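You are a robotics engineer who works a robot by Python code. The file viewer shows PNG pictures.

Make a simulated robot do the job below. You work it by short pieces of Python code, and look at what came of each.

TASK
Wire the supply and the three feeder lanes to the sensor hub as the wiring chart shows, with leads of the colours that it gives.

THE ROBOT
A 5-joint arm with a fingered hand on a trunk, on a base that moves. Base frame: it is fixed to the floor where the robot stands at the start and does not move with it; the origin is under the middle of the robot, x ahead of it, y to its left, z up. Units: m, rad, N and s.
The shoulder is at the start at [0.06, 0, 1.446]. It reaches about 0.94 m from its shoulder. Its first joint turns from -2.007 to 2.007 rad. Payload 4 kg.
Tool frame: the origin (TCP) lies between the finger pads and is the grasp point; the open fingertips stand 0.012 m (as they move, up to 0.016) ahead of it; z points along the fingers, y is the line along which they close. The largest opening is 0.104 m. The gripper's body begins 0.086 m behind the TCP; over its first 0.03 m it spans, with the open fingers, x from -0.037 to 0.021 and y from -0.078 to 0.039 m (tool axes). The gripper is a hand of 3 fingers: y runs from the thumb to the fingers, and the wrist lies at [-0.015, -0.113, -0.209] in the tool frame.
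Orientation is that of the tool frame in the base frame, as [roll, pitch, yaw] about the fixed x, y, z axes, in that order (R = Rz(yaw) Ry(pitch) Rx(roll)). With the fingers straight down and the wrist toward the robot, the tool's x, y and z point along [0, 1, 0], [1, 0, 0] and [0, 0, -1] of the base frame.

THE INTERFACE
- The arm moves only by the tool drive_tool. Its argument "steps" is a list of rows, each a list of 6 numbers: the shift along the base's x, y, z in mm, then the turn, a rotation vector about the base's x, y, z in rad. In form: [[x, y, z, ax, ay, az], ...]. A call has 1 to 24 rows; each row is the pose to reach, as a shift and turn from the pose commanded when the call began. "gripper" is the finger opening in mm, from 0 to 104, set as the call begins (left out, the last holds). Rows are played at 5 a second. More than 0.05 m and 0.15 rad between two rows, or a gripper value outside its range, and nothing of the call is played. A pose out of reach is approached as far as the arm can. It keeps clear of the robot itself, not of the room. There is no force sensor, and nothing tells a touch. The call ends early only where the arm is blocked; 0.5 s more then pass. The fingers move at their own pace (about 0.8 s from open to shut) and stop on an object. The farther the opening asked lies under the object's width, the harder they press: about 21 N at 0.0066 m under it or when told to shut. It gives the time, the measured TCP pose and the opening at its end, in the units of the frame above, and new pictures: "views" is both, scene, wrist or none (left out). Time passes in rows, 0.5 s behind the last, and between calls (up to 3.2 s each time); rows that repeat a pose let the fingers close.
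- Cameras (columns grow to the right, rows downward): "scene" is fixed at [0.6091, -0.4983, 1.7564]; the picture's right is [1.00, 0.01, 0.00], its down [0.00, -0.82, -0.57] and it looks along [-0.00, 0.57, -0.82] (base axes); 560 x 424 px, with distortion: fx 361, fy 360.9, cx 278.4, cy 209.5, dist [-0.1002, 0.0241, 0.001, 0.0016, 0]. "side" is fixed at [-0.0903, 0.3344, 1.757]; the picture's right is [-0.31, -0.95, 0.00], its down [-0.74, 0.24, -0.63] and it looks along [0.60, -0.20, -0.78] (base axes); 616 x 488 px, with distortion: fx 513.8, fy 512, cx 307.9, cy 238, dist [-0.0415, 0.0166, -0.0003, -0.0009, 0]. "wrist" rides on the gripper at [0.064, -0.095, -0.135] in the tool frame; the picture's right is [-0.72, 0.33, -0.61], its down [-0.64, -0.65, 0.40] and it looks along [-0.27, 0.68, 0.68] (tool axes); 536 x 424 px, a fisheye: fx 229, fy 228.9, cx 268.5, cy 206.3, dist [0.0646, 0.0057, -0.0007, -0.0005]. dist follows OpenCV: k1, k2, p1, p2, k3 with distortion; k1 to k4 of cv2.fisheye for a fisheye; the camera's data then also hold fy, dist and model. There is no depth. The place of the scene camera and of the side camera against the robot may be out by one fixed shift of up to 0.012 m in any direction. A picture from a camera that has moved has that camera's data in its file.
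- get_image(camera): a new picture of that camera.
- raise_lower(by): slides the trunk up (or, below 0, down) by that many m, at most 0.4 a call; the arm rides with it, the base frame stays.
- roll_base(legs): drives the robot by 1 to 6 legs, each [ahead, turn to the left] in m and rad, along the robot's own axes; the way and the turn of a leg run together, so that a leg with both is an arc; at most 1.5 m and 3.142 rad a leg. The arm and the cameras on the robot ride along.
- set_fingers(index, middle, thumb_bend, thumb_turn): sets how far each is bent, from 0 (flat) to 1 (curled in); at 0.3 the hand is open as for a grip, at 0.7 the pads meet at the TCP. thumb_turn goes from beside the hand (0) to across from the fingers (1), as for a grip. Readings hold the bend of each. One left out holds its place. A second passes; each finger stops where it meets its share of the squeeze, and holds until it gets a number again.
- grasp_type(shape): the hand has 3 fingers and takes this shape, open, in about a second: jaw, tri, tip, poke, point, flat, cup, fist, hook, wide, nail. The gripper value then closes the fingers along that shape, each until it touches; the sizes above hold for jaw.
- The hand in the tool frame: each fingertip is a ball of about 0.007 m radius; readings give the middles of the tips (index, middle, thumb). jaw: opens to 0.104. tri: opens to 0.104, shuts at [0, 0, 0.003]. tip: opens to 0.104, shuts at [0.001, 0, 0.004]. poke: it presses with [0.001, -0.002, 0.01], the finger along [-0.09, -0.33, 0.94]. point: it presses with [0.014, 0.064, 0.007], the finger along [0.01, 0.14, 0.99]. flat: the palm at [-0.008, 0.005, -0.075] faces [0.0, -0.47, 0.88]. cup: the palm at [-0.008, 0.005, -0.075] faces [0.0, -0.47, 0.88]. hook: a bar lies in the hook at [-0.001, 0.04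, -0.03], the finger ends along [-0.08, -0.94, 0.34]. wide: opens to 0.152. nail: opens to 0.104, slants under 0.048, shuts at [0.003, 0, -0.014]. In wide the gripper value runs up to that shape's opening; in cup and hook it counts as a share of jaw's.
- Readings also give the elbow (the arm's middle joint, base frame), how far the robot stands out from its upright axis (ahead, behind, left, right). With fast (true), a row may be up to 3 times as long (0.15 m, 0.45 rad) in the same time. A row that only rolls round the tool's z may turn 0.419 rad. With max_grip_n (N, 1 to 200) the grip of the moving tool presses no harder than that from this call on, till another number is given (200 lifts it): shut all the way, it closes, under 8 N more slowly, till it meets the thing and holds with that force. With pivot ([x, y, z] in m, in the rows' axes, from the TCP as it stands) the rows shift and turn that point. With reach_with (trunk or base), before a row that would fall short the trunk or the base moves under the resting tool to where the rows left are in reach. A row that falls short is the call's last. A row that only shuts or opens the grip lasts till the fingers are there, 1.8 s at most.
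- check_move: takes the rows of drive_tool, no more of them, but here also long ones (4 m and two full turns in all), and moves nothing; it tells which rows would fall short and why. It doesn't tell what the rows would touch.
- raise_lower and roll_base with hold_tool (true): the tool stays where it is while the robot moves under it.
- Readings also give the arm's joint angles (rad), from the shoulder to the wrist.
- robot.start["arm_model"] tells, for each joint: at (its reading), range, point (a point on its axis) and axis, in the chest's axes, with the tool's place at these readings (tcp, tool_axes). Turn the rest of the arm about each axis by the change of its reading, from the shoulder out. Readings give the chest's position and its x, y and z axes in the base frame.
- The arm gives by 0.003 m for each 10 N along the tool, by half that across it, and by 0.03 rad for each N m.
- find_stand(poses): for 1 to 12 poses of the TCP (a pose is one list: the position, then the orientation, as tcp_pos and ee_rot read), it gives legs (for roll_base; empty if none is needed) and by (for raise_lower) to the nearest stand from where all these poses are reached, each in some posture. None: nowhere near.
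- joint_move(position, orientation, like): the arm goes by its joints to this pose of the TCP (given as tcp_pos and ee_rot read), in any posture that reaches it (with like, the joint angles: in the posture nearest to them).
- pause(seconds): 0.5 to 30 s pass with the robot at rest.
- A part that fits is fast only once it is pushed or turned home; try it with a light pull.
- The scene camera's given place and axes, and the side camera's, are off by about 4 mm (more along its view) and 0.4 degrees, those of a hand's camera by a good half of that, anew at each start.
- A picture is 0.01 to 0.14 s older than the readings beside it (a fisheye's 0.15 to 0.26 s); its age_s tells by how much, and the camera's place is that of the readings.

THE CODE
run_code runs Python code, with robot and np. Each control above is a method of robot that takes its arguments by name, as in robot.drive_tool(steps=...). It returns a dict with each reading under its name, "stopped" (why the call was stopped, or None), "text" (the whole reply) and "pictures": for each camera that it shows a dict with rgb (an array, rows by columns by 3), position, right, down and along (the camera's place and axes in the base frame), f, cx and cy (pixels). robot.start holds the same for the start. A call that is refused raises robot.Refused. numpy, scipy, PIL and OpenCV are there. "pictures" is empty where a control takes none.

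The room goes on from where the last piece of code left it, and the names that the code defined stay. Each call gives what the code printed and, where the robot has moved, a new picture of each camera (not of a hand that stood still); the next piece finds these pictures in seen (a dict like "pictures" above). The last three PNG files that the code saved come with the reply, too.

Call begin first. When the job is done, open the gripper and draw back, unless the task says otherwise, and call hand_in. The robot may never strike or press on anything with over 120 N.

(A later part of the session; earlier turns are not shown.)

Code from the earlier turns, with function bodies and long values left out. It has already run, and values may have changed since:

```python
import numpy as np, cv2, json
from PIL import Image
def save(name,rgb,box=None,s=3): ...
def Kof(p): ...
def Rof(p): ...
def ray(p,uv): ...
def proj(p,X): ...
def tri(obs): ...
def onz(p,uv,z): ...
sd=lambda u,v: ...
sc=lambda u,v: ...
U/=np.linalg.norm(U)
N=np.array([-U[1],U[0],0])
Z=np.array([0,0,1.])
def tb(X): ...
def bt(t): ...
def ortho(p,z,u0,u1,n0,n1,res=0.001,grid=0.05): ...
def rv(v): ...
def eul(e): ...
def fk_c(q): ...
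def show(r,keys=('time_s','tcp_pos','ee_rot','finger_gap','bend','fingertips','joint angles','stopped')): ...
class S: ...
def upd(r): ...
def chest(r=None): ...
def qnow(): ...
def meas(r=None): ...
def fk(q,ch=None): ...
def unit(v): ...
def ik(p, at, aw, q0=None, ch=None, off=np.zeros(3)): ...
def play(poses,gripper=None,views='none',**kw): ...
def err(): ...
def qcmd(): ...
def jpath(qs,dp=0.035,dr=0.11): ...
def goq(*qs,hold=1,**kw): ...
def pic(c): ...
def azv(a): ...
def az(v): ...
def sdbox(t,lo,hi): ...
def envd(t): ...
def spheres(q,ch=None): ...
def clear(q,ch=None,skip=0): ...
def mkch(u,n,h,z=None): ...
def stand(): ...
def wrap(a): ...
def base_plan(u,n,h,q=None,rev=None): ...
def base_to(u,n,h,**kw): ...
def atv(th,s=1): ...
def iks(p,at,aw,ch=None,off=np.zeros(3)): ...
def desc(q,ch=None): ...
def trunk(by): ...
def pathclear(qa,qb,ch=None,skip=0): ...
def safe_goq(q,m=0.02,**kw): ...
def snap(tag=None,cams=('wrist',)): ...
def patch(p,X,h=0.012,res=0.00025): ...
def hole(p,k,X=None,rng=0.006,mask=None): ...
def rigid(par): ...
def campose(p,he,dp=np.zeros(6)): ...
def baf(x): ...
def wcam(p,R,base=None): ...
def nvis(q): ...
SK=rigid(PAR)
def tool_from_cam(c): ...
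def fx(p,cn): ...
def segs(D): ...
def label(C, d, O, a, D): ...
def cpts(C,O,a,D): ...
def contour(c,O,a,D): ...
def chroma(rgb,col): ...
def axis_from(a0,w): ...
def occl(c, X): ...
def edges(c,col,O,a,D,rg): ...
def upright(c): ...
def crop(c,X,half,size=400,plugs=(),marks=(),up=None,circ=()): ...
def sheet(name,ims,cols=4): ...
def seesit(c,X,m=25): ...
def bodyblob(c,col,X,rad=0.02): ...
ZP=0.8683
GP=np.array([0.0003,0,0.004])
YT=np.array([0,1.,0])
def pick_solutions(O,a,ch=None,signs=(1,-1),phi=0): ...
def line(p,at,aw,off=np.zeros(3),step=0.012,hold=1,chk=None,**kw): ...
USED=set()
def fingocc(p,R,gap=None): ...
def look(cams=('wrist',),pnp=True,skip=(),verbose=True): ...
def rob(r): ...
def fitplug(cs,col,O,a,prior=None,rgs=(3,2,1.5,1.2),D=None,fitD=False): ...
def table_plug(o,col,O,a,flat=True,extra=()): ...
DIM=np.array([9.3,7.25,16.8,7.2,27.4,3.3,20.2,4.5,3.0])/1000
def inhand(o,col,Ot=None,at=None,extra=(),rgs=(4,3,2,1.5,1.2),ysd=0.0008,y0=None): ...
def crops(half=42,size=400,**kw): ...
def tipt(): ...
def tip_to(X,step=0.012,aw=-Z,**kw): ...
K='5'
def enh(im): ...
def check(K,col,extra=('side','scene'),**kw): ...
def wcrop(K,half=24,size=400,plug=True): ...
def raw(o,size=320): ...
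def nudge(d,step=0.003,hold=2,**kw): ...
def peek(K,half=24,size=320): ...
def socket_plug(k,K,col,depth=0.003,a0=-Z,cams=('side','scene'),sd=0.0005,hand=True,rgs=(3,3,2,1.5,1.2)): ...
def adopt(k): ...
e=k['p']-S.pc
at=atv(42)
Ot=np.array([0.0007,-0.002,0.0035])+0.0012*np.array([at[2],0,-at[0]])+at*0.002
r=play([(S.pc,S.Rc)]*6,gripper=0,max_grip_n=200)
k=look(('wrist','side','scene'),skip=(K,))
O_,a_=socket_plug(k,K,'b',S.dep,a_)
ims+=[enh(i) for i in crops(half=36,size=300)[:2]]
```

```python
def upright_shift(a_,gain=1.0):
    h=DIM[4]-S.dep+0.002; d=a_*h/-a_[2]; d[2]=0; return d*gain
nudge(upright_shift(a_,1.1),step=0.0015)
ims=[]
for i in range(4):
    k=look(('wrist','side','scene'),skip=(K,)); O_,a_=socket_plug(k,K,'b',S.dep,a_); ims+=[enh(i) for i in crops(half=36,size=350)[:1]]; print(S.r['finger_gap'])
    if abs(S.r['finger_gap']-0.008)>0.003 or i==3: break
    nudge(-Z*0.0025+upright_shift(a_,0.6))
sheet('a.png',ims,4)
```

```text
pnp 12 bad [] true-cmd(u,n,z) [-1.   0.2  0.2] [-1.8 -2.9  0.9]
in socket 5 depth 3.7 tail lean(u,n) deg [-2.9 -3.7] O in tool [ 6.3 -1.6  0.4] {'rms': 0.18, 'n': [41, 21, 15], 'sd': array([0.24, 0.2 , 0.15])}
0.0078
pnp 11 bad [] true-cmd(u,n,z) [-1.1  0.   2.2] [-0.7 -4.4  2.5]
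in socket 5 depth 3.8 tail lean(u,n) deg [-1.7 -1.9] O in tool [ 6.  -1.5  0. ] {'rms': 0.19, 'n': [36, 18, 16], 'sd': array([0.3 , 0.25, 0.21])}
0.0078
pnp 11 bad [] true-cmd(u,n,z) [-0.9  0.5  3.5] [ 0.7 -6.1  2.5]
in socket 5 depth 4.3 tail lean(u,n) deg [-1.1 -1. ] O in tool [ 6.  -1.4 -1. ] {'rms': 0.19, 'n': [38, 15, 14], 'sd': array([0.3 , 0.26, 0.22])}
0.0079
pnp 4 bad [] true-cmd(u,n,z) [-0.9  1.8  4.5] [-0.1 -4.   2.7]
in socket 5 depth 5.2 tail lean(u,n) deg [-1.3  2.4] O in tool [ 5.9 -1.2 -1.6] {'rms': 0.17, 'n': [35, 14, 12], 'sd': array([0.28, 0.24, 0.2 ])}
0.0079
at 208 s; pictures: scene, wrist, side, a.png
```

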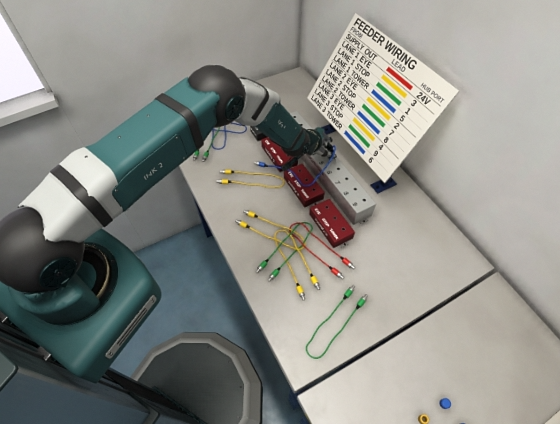

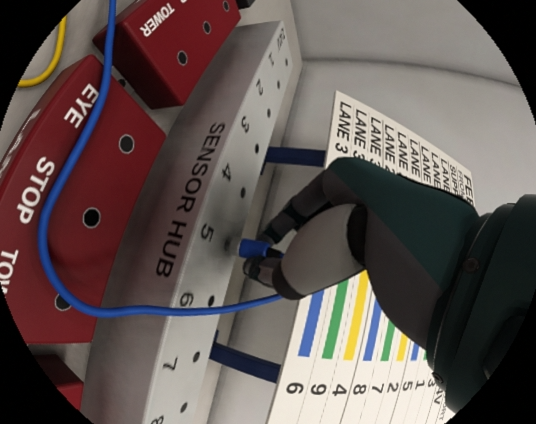

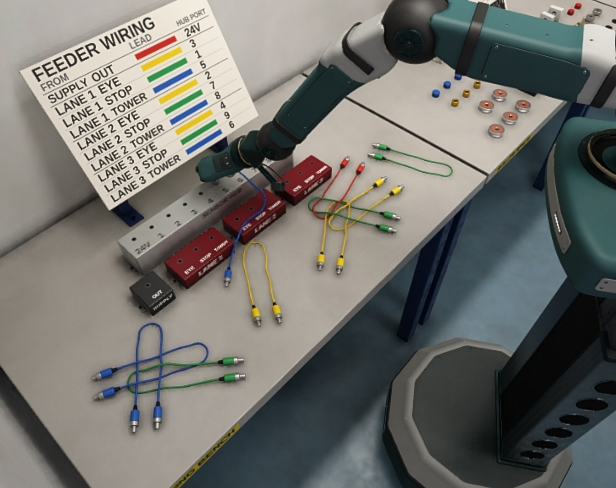

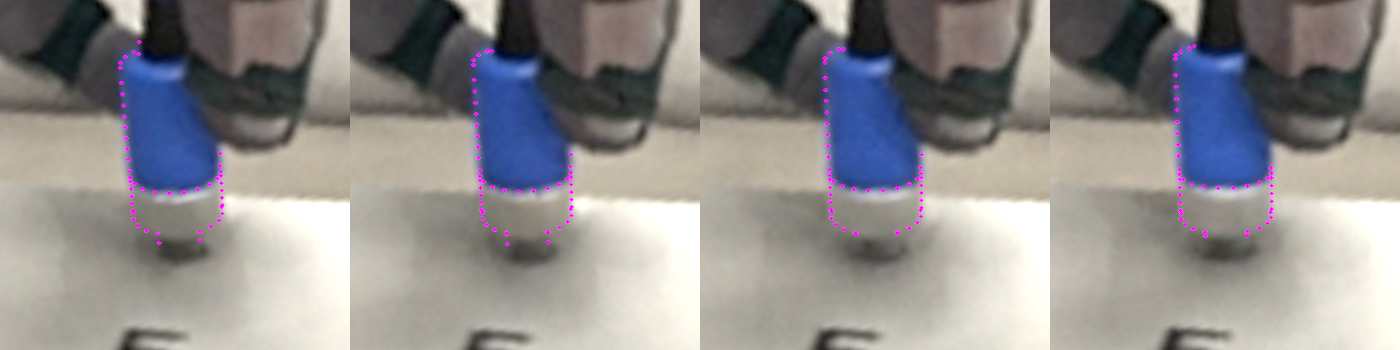

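```python
ims=[]
for i in range(3):
    nudge(-Z*0.002+upright_shift(a_,0.4))
    k=look(('wrist','side','scene'),skip=(K,)); O_,a_=socket_plug(k,K,'b',S.dep+0.001,a_,rgs=(5,4,3,2,1.5)); ims+=[enh(crop(k['w'],SK[K]+Z*0.015,30,450,[S.plug],up=Z))]; print(S.r['finger_gap'],err())
    if abs(S.r['finger_gap']-0.008)>0.003: break
sheet('a.png',ims,4)
```

```text
pnp 4 bad [] true-cmd(u,n,z) [-1.6  1.7  5.5] [ 0.8 -2.8  3.4]
in socket 5 depth 5.9 tail lean(u,n) deg [-2.  1.] O in tool [ 5.7 -1.2 -1.8] {'rms': 0.26, 'n': [38, 21, 15], 'sd': array([0.3 , 0.26, 0.22])}
0.0074 (array([0.6, 2.1, 6.1]), array([ 0.002, -0.004,  0.003]))
pnp 4 bad [] true-cmd(u,n,z) [-1.3  2.7  6.5] [ 0.7 -2.9  3.3]
in socket 5 depth 6.6 tail lean(u,n) deg [-1.6  3.2] O in tool [ 5.6 -1.  -2.2] {'rms': 0.24, 'n': [33, 23, 13], 'sd': array([0.32, 0.28, 0.24])}
0.0074 (array([2.6, 3.3, 7.3]), array([ 0.002, -0.004,  0.003]))
pnp 4 bad [] true-cmd(u,n,z) [0.3 5.5 4.4] [ 0.2 -1.7  0.1]
in socket 5 depth 8.3 tail lean(u,n) deg [-7.9  2.1] O in tool [ 7.3  1.2 -6.7] {'rms': 0.28, 'n': [29, 20, 12], 'sd': array([0.4 , 0.34, 0.3 ])}
0.0068 (array([4.1, 1.6, 4.4]), array([-0.   , -0.003, -0.   ]))
at 212 s; pictures: scene, wrist, side, a.png
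```

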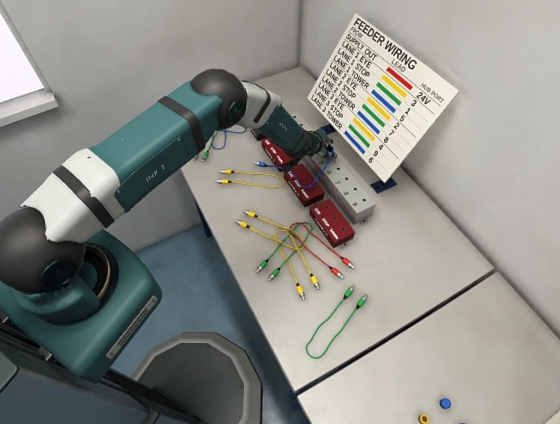

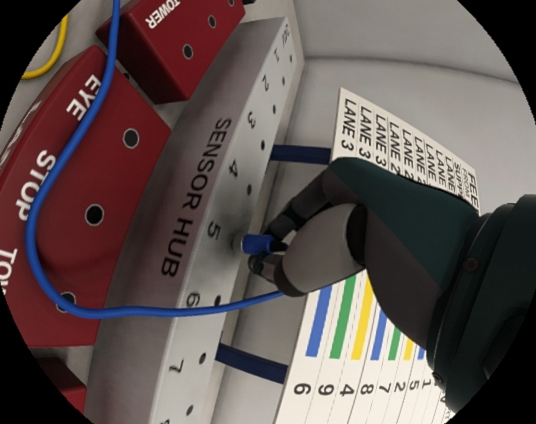

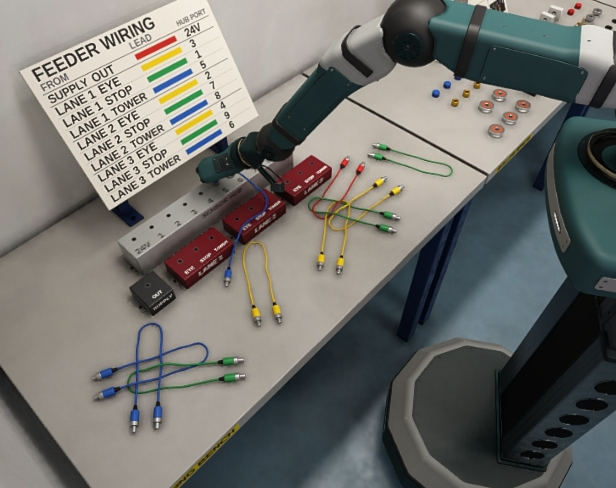

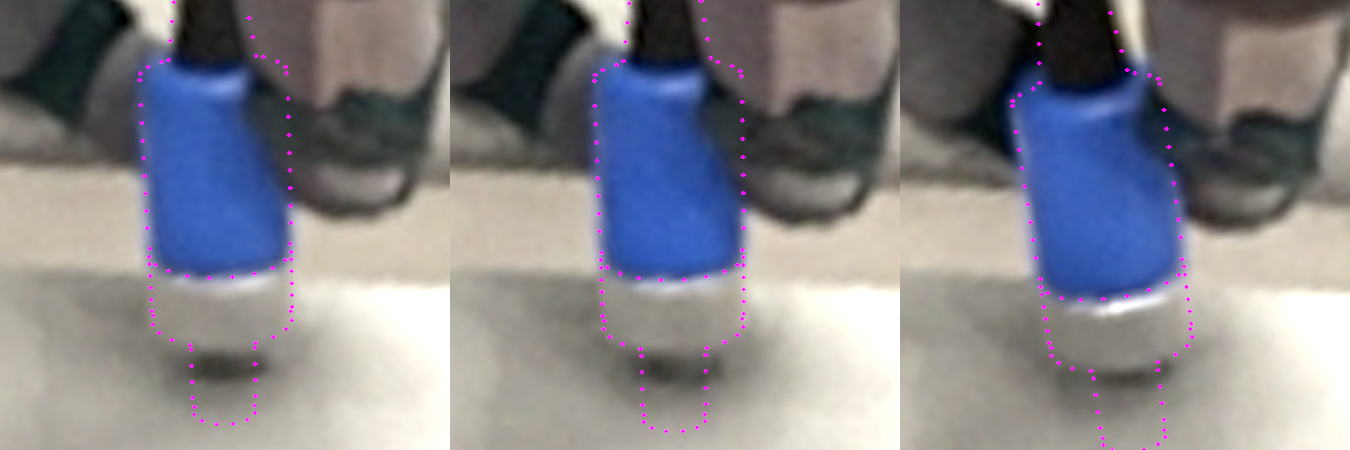

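```python
nudge(Z*0.003-bt([0.002,0,0]))
r=play([(S.pc,S.Rc)]*4,gripper=28)
k=look(('wrist','side','scene'),skip=(K,)); O_,a_=socket_plug(k,K,'b',S.dep,a_,rgs=(5,4,3,2,1.5)); ims=[enh(crop(k['w'],SK[K]+Z*0.015,30,450,[S.plug],up=Z))]
nudge(Z*0.012-S.Rc[:,2]*0.03,step=0.008)
k=look(('wrist','side','scene'),skip=(K,)); O_,a_=socket_plug(k,K,'b',S.dep,a_,rgs=(4,3,2,1.5)); ims+=[enh(crop(k['w'],SK[K]+Z*0.015,30,450,up=Z)),enh(crop(k['side'],SK[K]+Z*0.015,20,450,[S.plug],up=Z))]
sheet('a.png',ims,4)
```

```text
pnp 11 bad ['6'] true-cmd(u,n,z) [0.1 0.5 0.8] [-5.7  0.4 -2.4]
in socket 5 depth 5.4 tail lean(u,n) deg [-0.9 -3.4] O in tool [ 1.4 -1.4 -6.3] {'rms': 0.22, 'n': [45, 8, 32], 'sd': array([0.23, 0.19, 0.16])}
pnp 12 bad [] true-cmd(u,n,z) [ 0.3 -0.7  0.2] [-4.3  0.5 -0.4]
in socket 5 depth 5.3 tail lean(u,n) deg [-1.1 -3.4] O in tool [ 8.4 -0.9 32.6] {'rms': 0.25, 'n': [69, 37, 56], 'sd': array([0.21, 0.15, 0.17])}
at 217 s; pictures: scene, wrist, side, a.png
```

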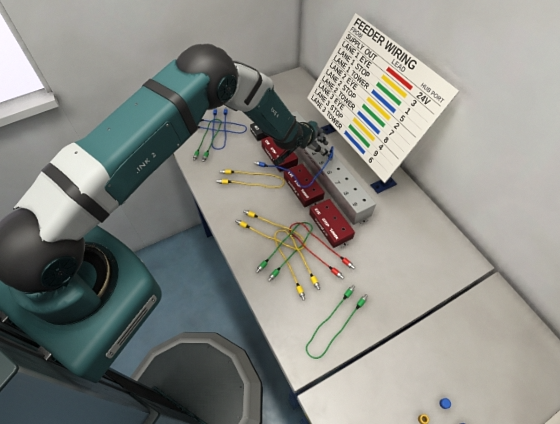

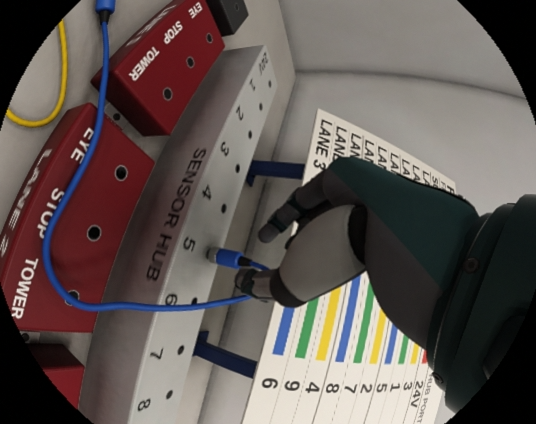

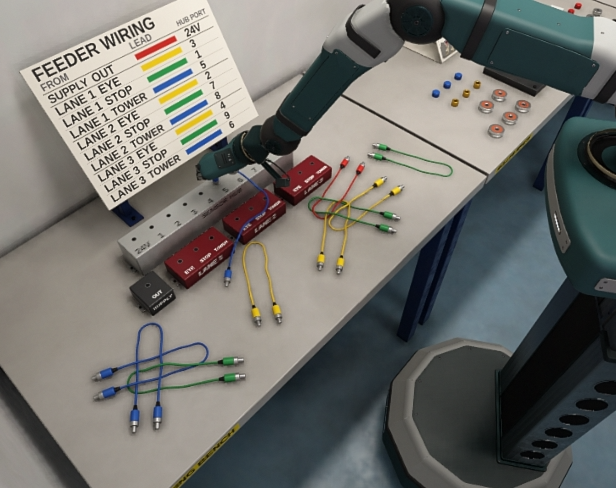

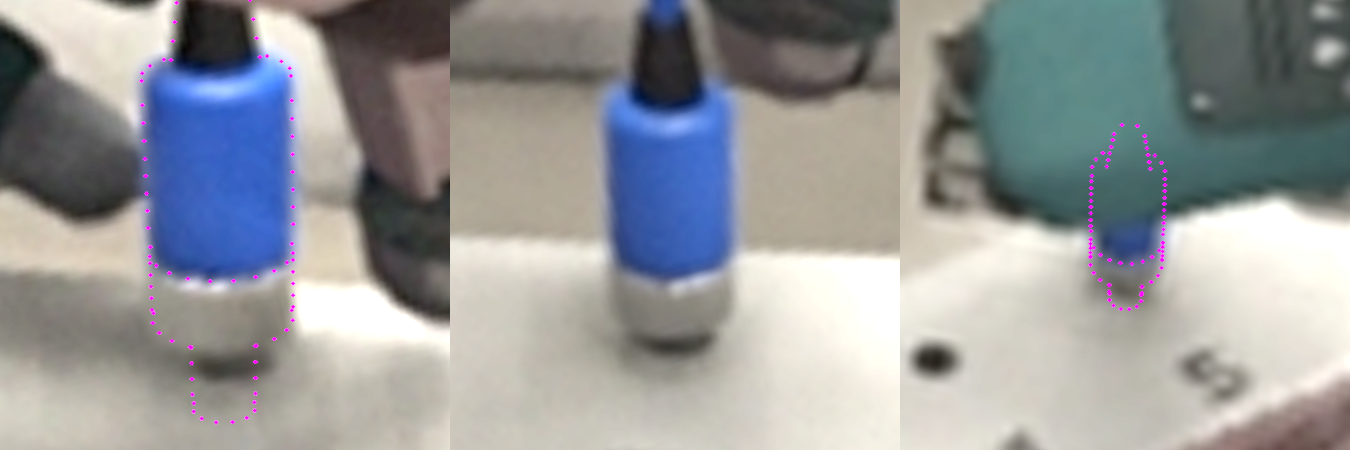

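```python
BC=np.array([0.001,-0.002,0.0035])
e=k['p']-S.pc; at=atv(38)
sh=SK[K]+Z*(DIM[4]+DIM[0]-S.dep)
line(sh+Z*0.008-e,at,-Z,BC,0.006,hold=2)
k=look(('wrist',),skip=(K,)); e=k['p']-S.pc; line(sh+Z*0.007-e,at,-Z,BC,0.006,hold=1)
r=play([(S.pc,S.Rc)]*6,gripper=0,max_grip_n=8); show(r)
k=look(('wrist','side','scene'),skip=(K,)); O_,a_=socket_plug(k,K,'b',S.dep,a_); ims=[enh(crop(k['w'],SK[K]+Z*0.02,30,400,[S.plug],up=Z))]
def dither(dz,rad=0.0008,n=8,turns=1):
    p0,R0_=S.pc.copy(),S.Rc.copy(); ps=[]
    for i in range(1,n*turns+1):
        ph=2*np.pi*i/n; ps.append((p0-Z*dz*i/(n*turns)+rad*(np.cos(ph)*U+np.sin(ph)*N),R0_))
    return play(ps+[(p0-Z*dz,R0_)]*2)
for i in range(3):
    dither(0.003); k=look(('wrist','side','scene'),skip=(K,)); O_,a_=socket_plug(k,K,'b',S.dep+0.001,a_,rgs=(5,4,3,2,1.5)); ims+=[enh(crop(k['w'],SK[K]+Z*0.02,30,400,[S.plug],up=Z))]; print(S.r['finger_gap'])
sheet('a.png',ims,4)
```

```text
pnp 12 bad [] true-cmd(u,n,z) [ 0.1  0.4 -0.2] [-1.6 -1.6 -0.3]
{'time_s': 221.4, 'tcp_pos': [0.7651, 0.2648, 0.9678], 'ee_rot': [-3.138, 0.664, -3.134], 'finger_gap': 0.0001, 'bend': [0.67, 1.0, 0.69, 1.0], 'fingertips': [[0.002, 0.0076, 0.0051], [-0.0089, -0.0035, -0.0575], [0.0002, -0.0082, 0.0029]], 'joint angles': [0.161, 1.297, 0.0, 1.234, 0.0, -0.279, -0.916], 'stopped': None}
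pnp 12 bad [] true-cmd(u,n,z) [-0.6  0.8  0.5] [-1.1 -1.2 -0. ]
in socket 5 depth 5.3 tail lean(u,n) deg [-3.6 -3. ] O in tool [12.9 -2.  15.9] {'rms': 0.19, 'n': [49, 50, 38], 'sd': array([0.2 , 0.13, 0.18])}
pnp 11 bad [] true-cmd(u,n,z) [-0.4  0.8  2.7] [ 0.7 -2.7 -0.1]
in socket 5 depth 5.3 tail lean(u,n) deg [-3.5 -2.7] O in tool [12.4 -1.8 15.3] {'rms': 0.19, 'n': [47, 50, 38], 'sd': array([0.2 , 0.13, 0.18])}
0.0001
pnp 11 bad [] true-cmd(u,n,z) [-0.4  1.3  4.5] [ 3.2 -5.3 -0.4]
in socket 5 depth 5.5 tail lean(u,n) deg [-3.7 -1.5] O in tool [11.9 -1.8 14.4] {'rms': 0.19, 'n': [44, 47, 39], 'sd': array([0.21, 0.14, 0.19])}
0.0002
pnp 8 bad [] true-cmd(u,n,z) [-1.   0.9  6.4] [ 4.3 -5.5  0.4]
in socket 5 depth 5.8 tail lean(u,n) deg [-4.3 -2.4] O in tool [11.3 -2.1 13.8] {'rms': 0.19, 'n': [46, 48, 35], 'sd': array([0.22, 0.14, 0.19])}
0.0002
at 230 s; pictures: scene, wrist, side, a.png
```

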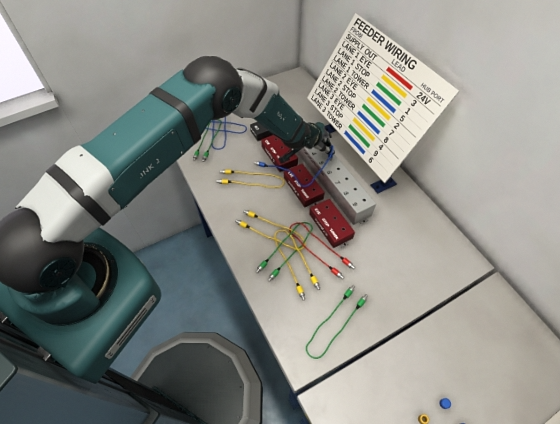

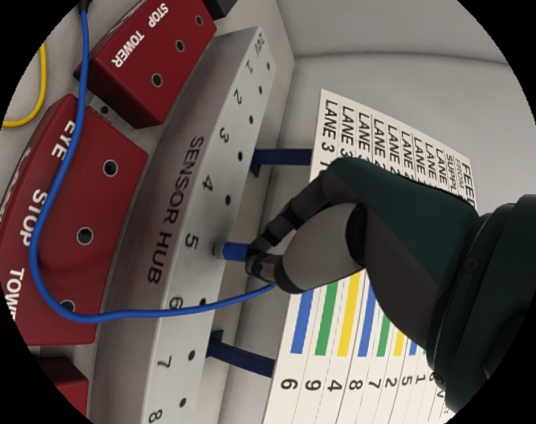

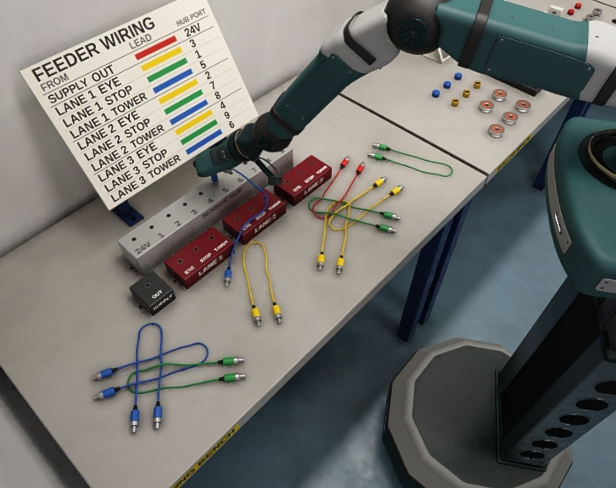

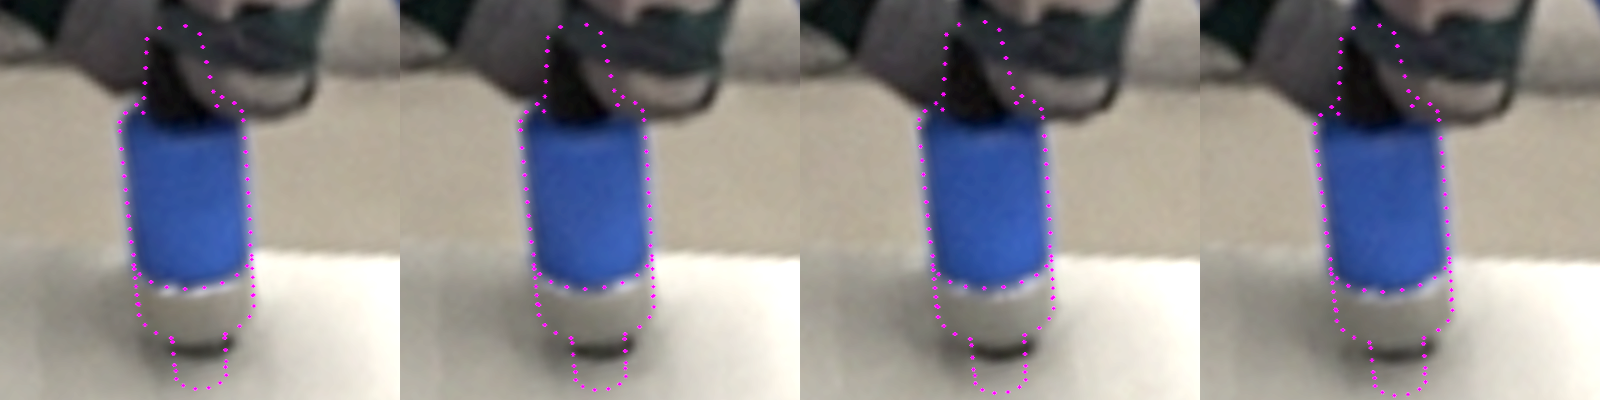

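```python
ims=[]
for i in range(3):
    h=DIM[4]+DIM[0]+0.004-S.dep; d=a_*h/-a_[2]; d[2]=0
    nudge(d*0.8,step=0.001); dither(0.001,0.0006)
    k=look(('wrist','side','scene'),skip=(K,)); O_,a_=socket_plug(k,K,'b',S.dep+0.001,a_,rgs=(5,4,3,2,1.5)); ims+=[enh(crop(k['w'],SK[K]+Z*0.02,30,400,[S.plug],up=Z))]; print(S.r['finger_gap'])
ims+=[enh(crop(k['side'],SK[K]+Z*0.015,20,400,up=Z))]
sheet('a.png',ims,4)
```

```text
pnp 9 bad [] true-cmd(u,n,z) [-2.2  1.2  5.8] [ 3.9 -6.2  3.7]
in socket 5 depth 6.6 tail lean(u,n) deg [-3.8 -2.3] O in tool [12.  -2.1 12.2] {'rms': 0.18, 'n': [46, 48, 38], 'sd': array([0.21, 0.14, 0.19])}
0.0002
pnp 10 bad [] true-cmd(u,n,z) [-1.2  0.6  4.5] [ 1.7 -6.9  4.1]
in socket 5 depth 9.3 tail lean(u,n) deg [-0.4 -1.9] O in tool [12.9 -1.1 12. ] {'rms': 0.18, 'n': [43, 42, 30], 'sd': array([0.21, 0.14, 0.2 ])}
0.0002
pnp 11 bad [] true-cmd(u,n,z) [-1.6  1.2  4.9] [ 1.3 -6.8  4.7]
in socket 5 depth 9.8 tail lean(u,n) deg [-0.7 -0.8] O in tool [13.5 -1.7 11.3] {'rms': 0.2, 'n': [40, 40, 24], 'sd': array([0.21, 0.14, 0.2 ])}
0.0001
at 241 s; pictures: scene, wrist, side, a.png
```

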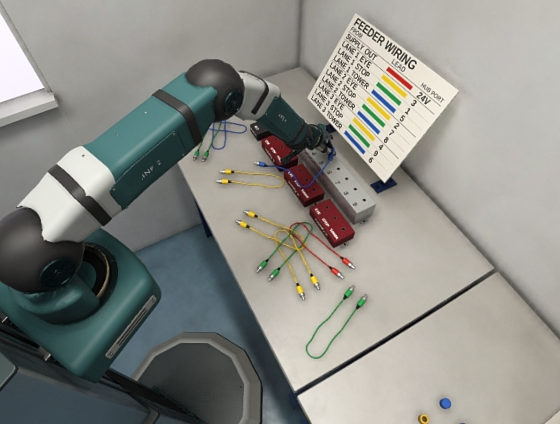

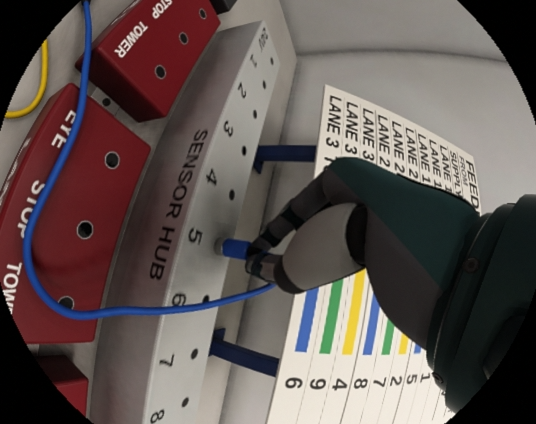

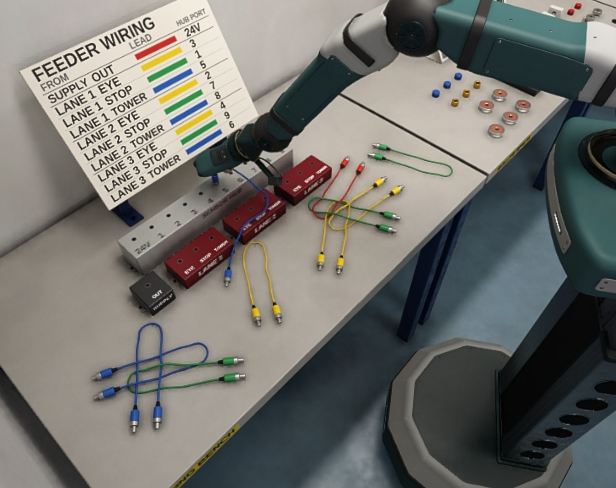

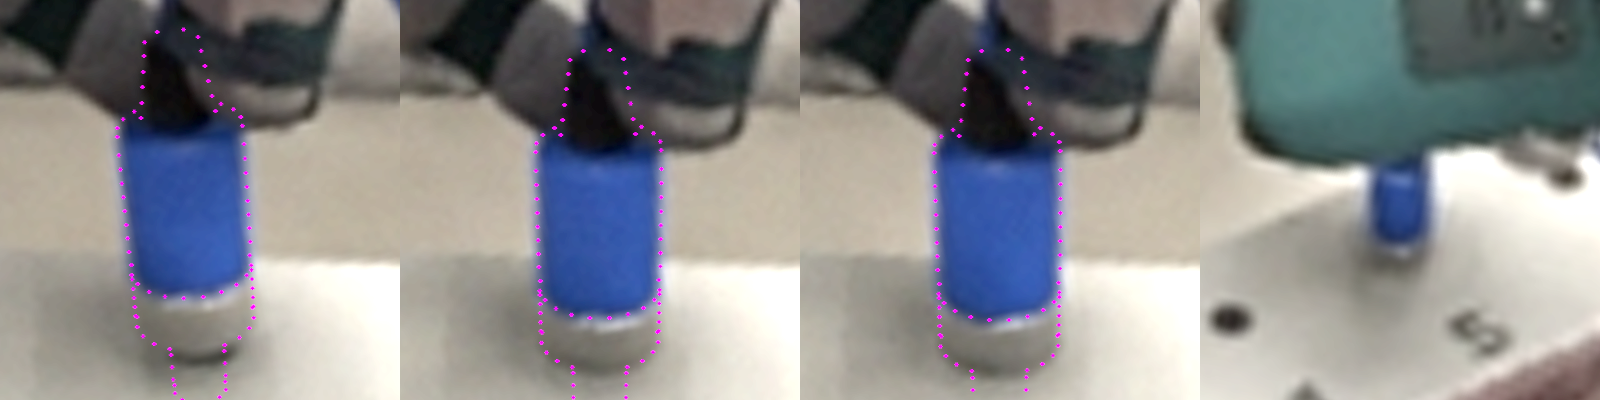

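```python
ims=[]
for i in range(2):
    h=DIM[4]+DIM[0]+0.004-S.dep; d=a_*h/-a_[2]; d[2]=0
    nudge(d*0.8,step=0.001); dither(0.0015,0.0008)
    k=look(('wrist','side','scene'),skip=(K,)); O_,a_=socket_plug(k,K,'b',S.dep,a_); ims+=[enh(crop(k['w'],SK[K]+Z*0.02,30,400,[S.plug],up=Z))]; print(S.r['finger_gap'])
nudge(Z*0.007); r=play([(S.pc,S.Rc)]*4,gripper=26)
nudge(Z*0.004-S.Rc[:,2]*0.025,step=0.008)
k=look(('wrist','side','scene'),skip=(K,)); O_,a_=socket_plug(k,K,'b',S.dep,a_); ims+=[enh(crop(k['w'],SK[K]+Z*0.015,28,400,up=Z)),enh(crop(k['side'],SK[K]+Z*0.015,20,400,[S.plug],up=Z))]
sheet('a.png',ims,4)
```

```text
pnp 11 bad [] true-cmd(u,n,z) [-0.4  1.5  3.9] [ 3.3 -3.6  0.3]
in socket 5 depth 9.9 tail lean(u,n) deg [-1.7 -4.5] O in tool [13.9 -0.9  8. ] {'rms': 0.17, 'n': [44, 41, 23], 'sd': array([0.2 , 0.13, 0.18])}
0.0002
pnp 11 bad [] true-cmd(u,n,z) [-0.5  1.8  3.6] [ 1.7 -2.1 -0.7]
in socket 5 depth 9.7 tail lean(u,n) deg [-2.1 -5.1] O in tool [14.5 -1.3  5.1] {'rms': 0.18, 'n': [43, 42, 20], 'sd': array([0.19, 0.13, 0.17])}
0.0001
pnp 13 bad [] true-cmd(u,n,z) [-0.4  0.8 -0.4] [-1.2 -0.6  0.6]
in socket 5 depth 9.4 tail lean(u,n) deg [ 2.1 -4.2] O in tool [17.4 -2.2 36.3] {'rms': 0.2, 'n': [63, 58, 41], 'sd': array([0.15, 0.1 , 0.17])}
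at 253 s; pictures: scene, wrist, side, a.png
```

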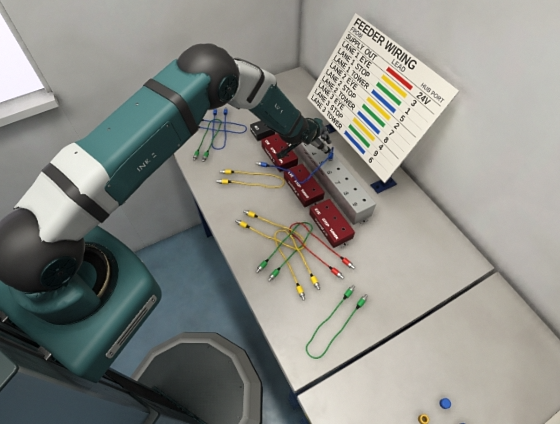

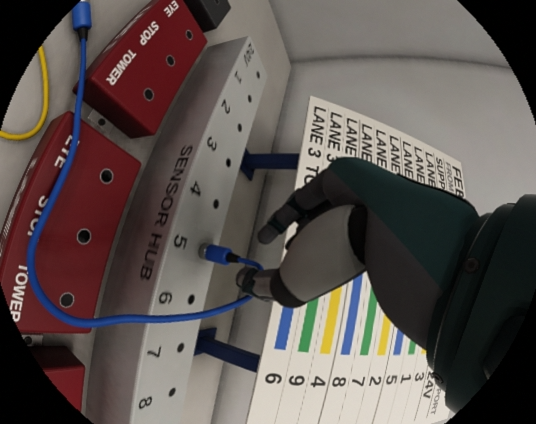

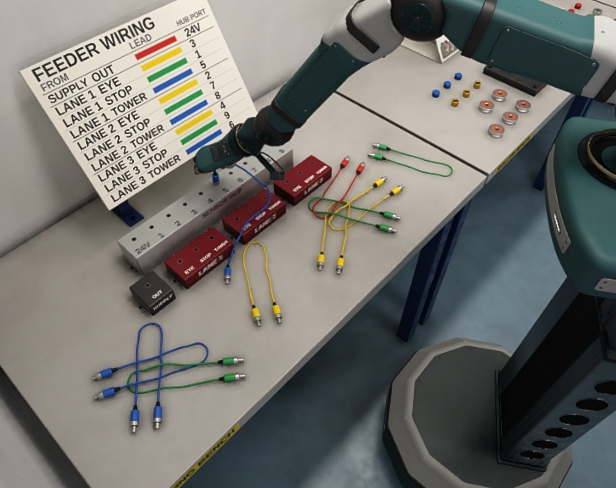

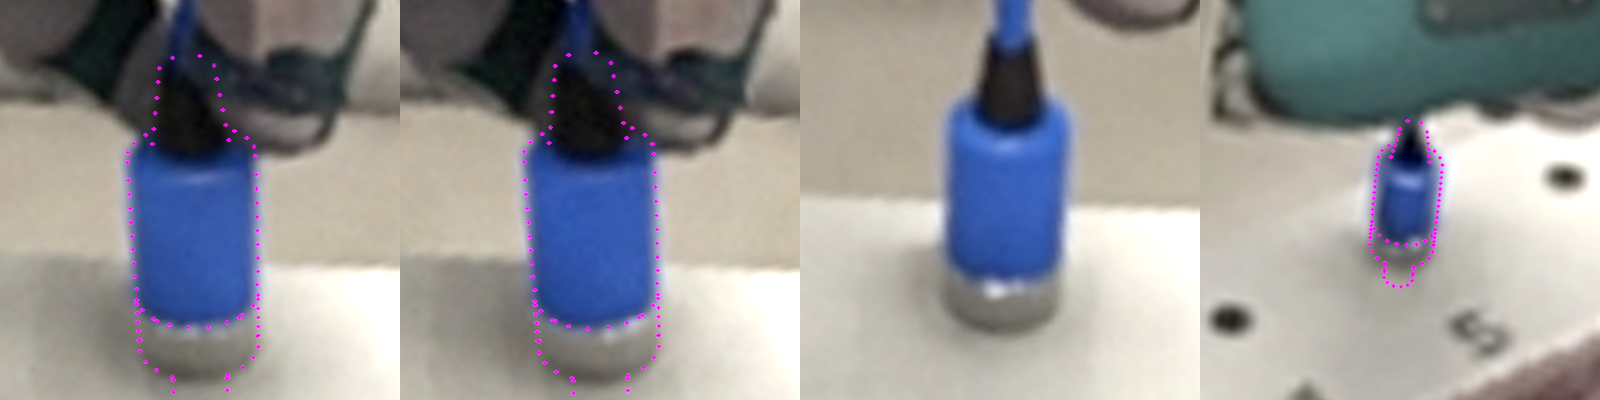

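```python
e=k['p']-S.pc; at=atv(40); BC=np.array([0.001,-0.001,0.0035])
Oc=SK[K]+Z*(DIM[4]-0.010+0.002)
line(Oc-e+Z*0.0,at,-Z,BC,0.006,hold=2)
k=look(('wrist',),skip=(K,)); e=k['p']-S.pc; line(Oc-e,at,-Z,BC,0.006,hold=1)
r=play([(S.pc,S.Rc)]*8,gripper=0,max_grip_n=3); show(r)
ims=[]
for i in range(5):
    k=look(('wrist','side','scene'),skip=(K,)); O_,a_=socket_plug(k,K,'b',S.dep,a_); ims+=[enh(crop(k['w'],SK[K]+Z*0.015,28,300,[S.plug],up=Z))]; print(S.r['finger_gap'])
    if S.dep<0.008 or i==4: break
    nudge(Z*0.001)
sheet('a.png',ims,5)
```

```text
pnp 12 bad ['6'] true-cmd(u,n,z) [ 0.2  0.3 -0.2] [-4.8  1.8  0.5]
{'time_s': 258.3, 'tcp_pos': [0.765, 0.264, 0.9494], 'ee_rot': [-3.135, 0.696, -3.112], 'finger_gap': 0.0109, 'bend': [0.66, 0.96, 0.64, 1.0], 'fingertips': [[0.0011, 0.0111, 0.0043], [-0.0085, -0.003, -0.0522], [0.0006, -0.0144, 0.0032]], 'joint angles': [0.161, 1.347, 0.0, 1.21, 0.0, -0.323, -0.949], 'stopped': None}
pnp 13 bad [] true-cmd(u,n,z) [-0.5  0.5 -0.1] [-4.3  1.9  0.4]
in socket 5 depth 9.4 tail lean(u,n) deg [ 2.5 -3.3] O in tool [ 2.3 -2.9  4.4] {'rms': 0.17, 'n': [32, 17, 15], 'sd': array([0.22, 0.18, 0.16])}
0.0109
pnp 13 bad [] true-cmd(u,n,z) [-0.6  0.7 -0.8] [-4.5  2.2  0.5]
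in socket 5 depth 9.4 tail lean(u,n) deg [ 2.6 -3.7] O in tool [ 2.6 -3.1  4.6] {'rms': 0.2, 'n': [34, 17, 18], 'sd': array([0.22, 0.18, 0.15])}
0.0108
pnp 12 bad [] true-cmd(u,n,z) [-1.2  0.2 -0.5] [-3.9  2.3  1.1]
in socket 5 depth 9.5 tail lean(u,n) deg [ 1.4 -3. ] O in tool [ 3.  -3.   5.9] {'rms': 0.19, 'n': [35, 20, 14], 'sd': array([0.23, 0.18, 0.16])}
0.0108
pnp 12 bad [] true-cmd(u,n,z) [-0.6  0.4 -0.2] [-4.5  1.9  0.1]
in socket 5 depth 9.5 tail lean(u,n) deg [ 1.6 -2.4] O in tool [ 4.  -2.6  6.8] {'rms': 0.2, 'n': [36, 25, 14], 'sd': array([0.23, 0.18, 0.17])}
0.0109
pnp 12 bad [] true-cmd(u,n,z) [-0.4  1.   0.1] [-4.3  1.6 -0. ]
in socket 5 depth 9.4 tail lean(u,n) deg [ 2.6 -1.7] O in tool [ 5.1 -2.8  7.5] {'rms': 0.23, 'n': [37, 28, 13], 'sd': array([0.22, 0.17, 0.16])}
0.0114
at 264 s; pictures: scene, wrist, side, a.png
```

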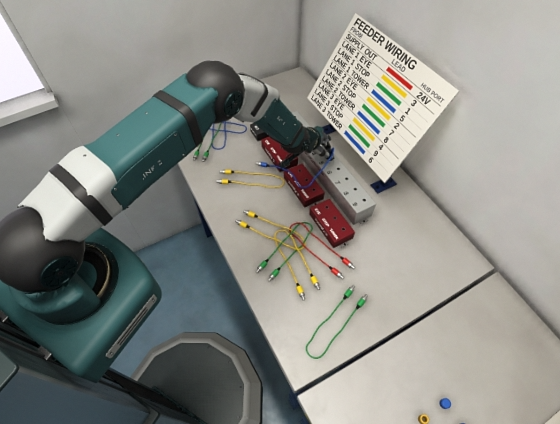

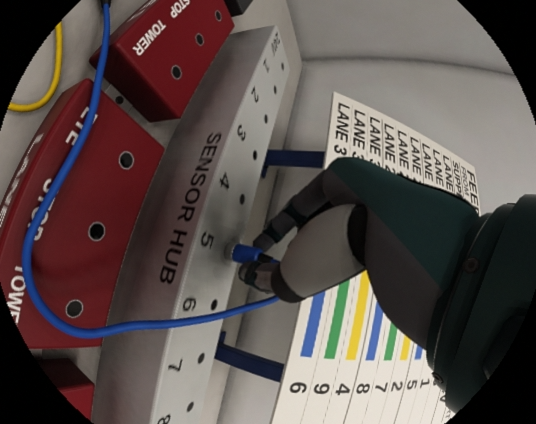

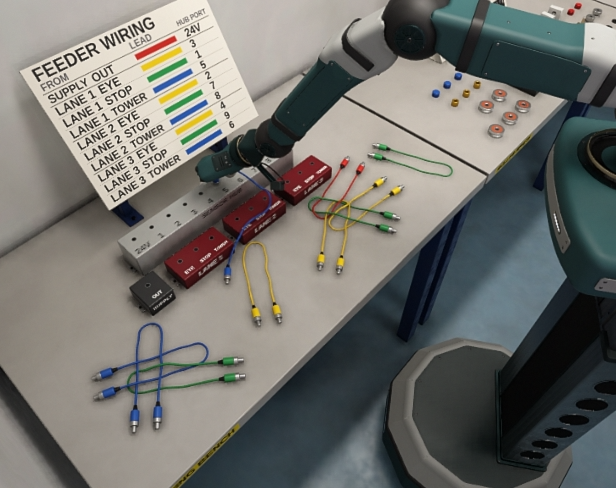

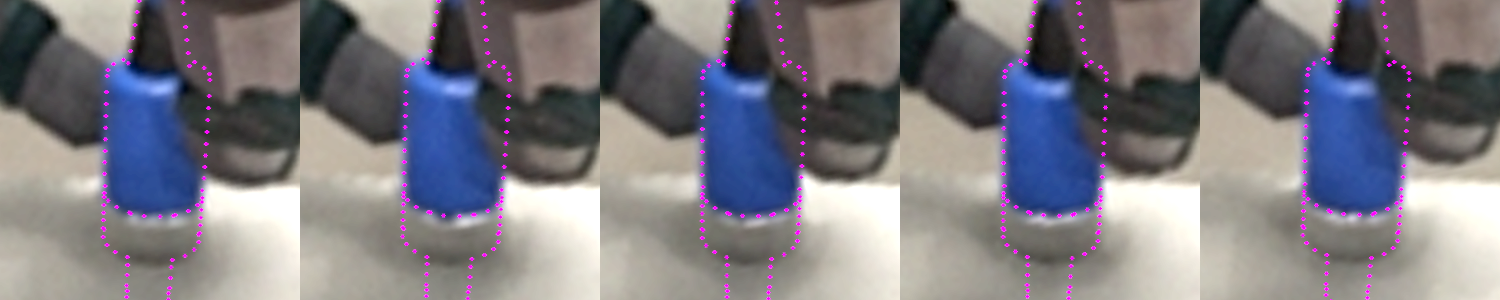

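```python
r=play([(S.pc,S.Rc)]*4,gripper=26); USED.add('5')
nudge(Z*0.004-S.Rc[:,2]*0.04,step=0.01)
nudge(Z*0.05-N*0.06,step=0.02,hold=0)
def park():
    q=qcmd(); qp=np.array([0.0,0.75,2.25,-0.7,0.5]); qp[0]=q[0]; qp[4]=q[4]; safe_goq(qp); print('park',np.round(tb(S.pc),3))
def overview(name='a.png',u0=-0.42,u1=0.65,cams=('side','scene'),res=0.0008):
    ims=[]
    for cn in cams:
        c=fx(pic(cn),cn); setattr(S,cn,c); ims.append(ortho(c,ZP,u0,u1,0.37,0.89,res))
    Image.fromarray(np.vstack(ims)).save(name)
park(); overview()
```

```text
park [0.193 0.571 1.054]
at 270 s; pictures: scene, wrist, side, a.png
```

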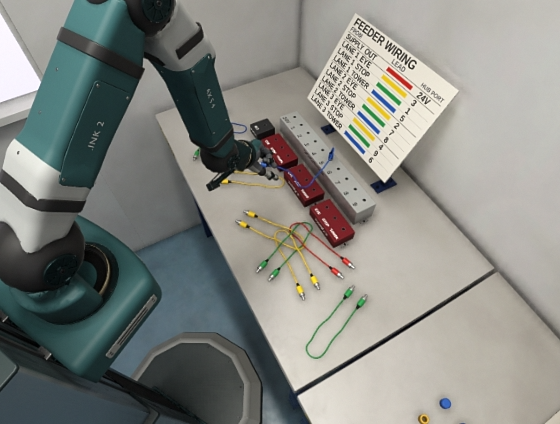

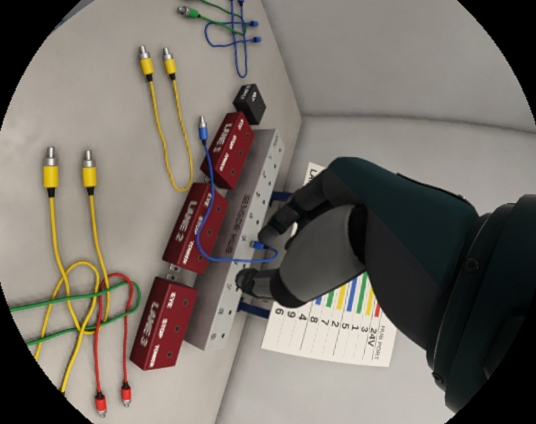

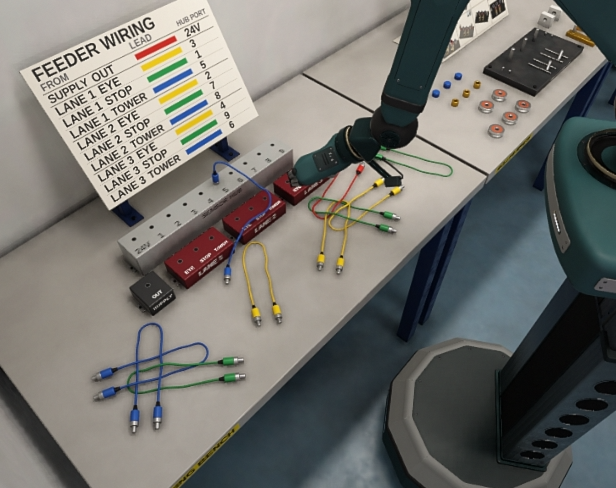

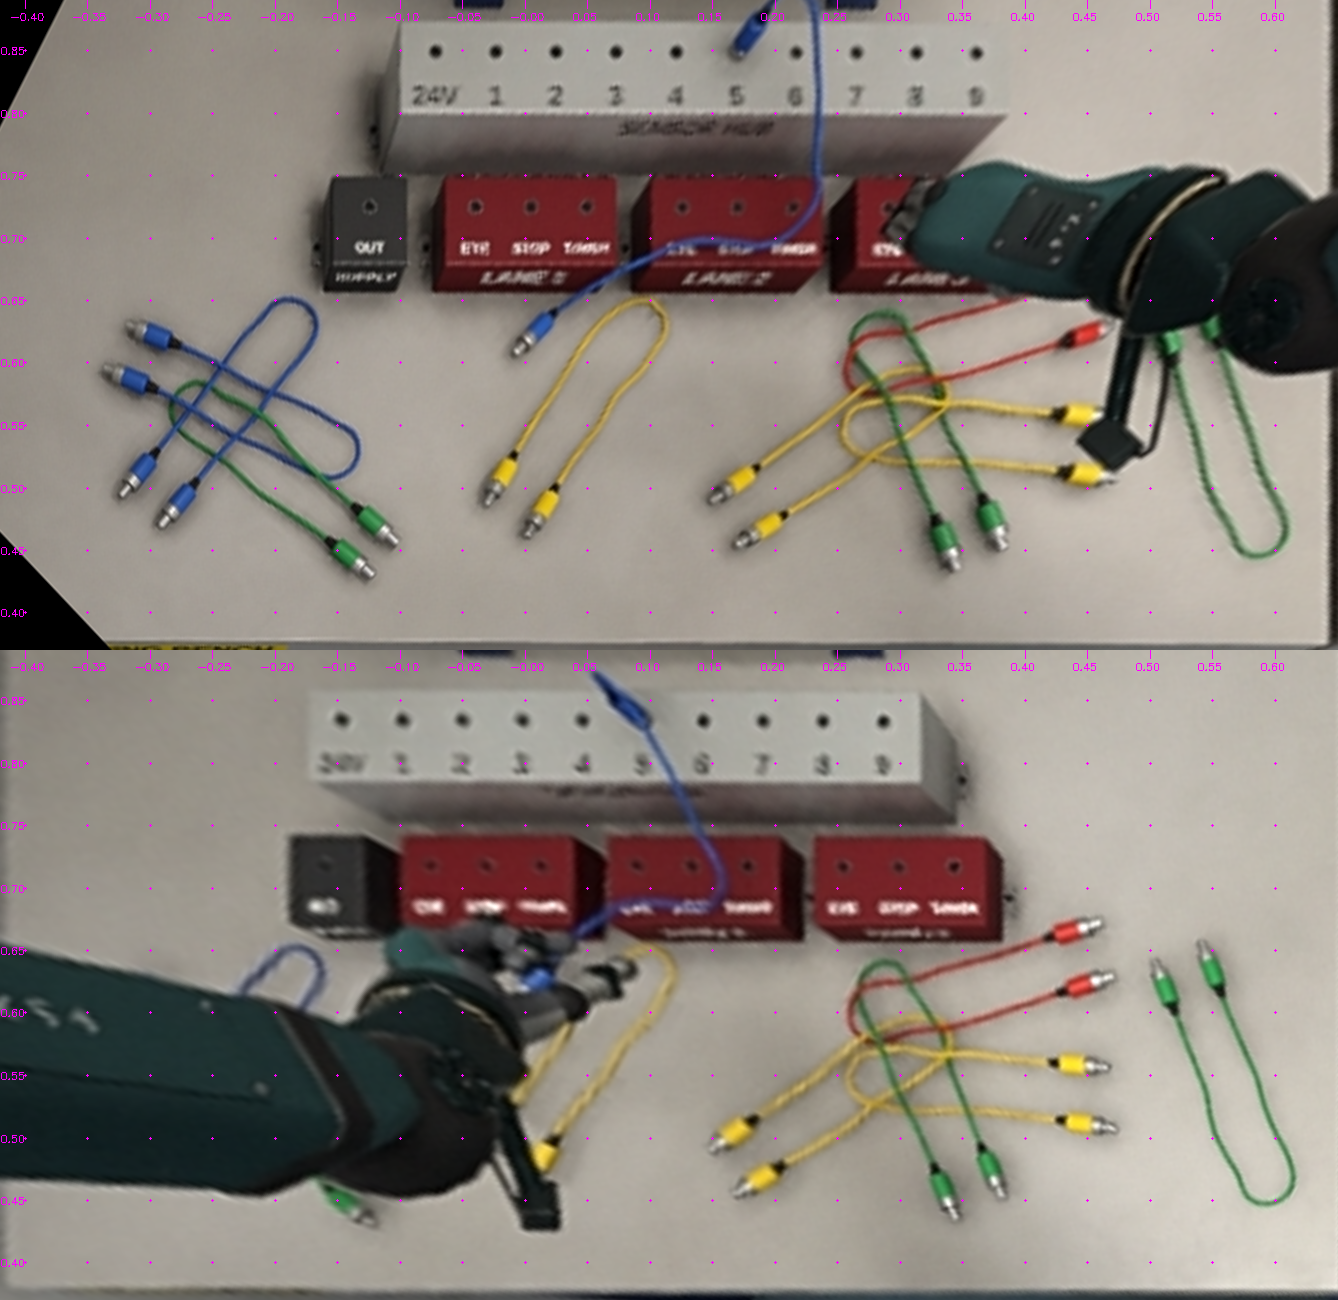

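```python
def pick_solutions(O,a,ch=None,signs=(1,-1),phi=0,lo=25,hi=140):
    out=[]; ah=unit([a[0],a[1],0])
    for s in signs:
        yw=rv(ah*np.radians(phi))@unit(np.cross(ah,Z))*s
        for q in iks(O,YT,yw,ch,GP):
            R=fk(q,ch)[1]; at=R.T@ah; th=np.degrees(np.arctan2(s*at[0],at[2]))
            if lo<th<hi: out.append((s,th,q,yw))
    return out
def coarse(col,u,n,al,cams=('side','scene'),flat=True):
    O=bt([u,n,ZP]); cs=[getattr(S,c) for c in cams]
    pr=lambda O_,a_: np.array([(O_[2]-ZP)/(0.0003 if flat else 0.003),a_[2]/(0.01 if flat else 0.2)])
    O,a=fitplug(cs,col,O,azv(al),pr,rgs=(3,3,2,1.5,1.2)); print('coarse',np.round(tb(O),4),'az %.0f a_z %.2f'%(az(a),a[2]),S.fit); return O,a
O,a=coarse('b',0.012,0.627,225,('side',))
for s,th,q,yw in pick_solutions(O,a): print(s,round(th),desc(q))
s,th,q,yw=pick_solutions(O,a,signs=(1,))[0]
qm,e=ik(O+Z*0.13-a*0.02,YT,yw,q,None,GP); safe_goq(qm,gripper=26)
line(O+Z*0.075-a*0.025,YT,yw,GP,0.02,chk=0.005)
o=look(('wrist','side','scene')); O,a,c=table_plug(o,'b',O,a,flat=False,extra=[o['side']])
sheet('a.png',[crop(c,O,70,600,[(O,a)]),crop(o['side'],O,30,600,[(O,a)])])
```

```text
coarse [0.0093 0.6263 0.8683] az -134 a_z -0.01 {'rms': 0.25, 'n': [80], 'sd': array([0.33, 0.14, 0.3 ])}
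1 97 q=[-0.08  1.38  1.31 -0.21 -0.21] psi=126 zaz=46 yaz=136 clr=(-0.0021, 'lanes', 5)
pnp 8 bad [] true-cmd(u,n,z) [-0.3 -0.1 -0.4] [-7.6  3.6  1.2]
plug [0.0099 0.627  0.8679] az -134.1 a_z -0.036 {'rms': 0.26, 'n': [75, 75], 'sd': array([0.19, 0.12, 0.37])}
at 274 s; pictures: scene, wrist, side, a.png
```

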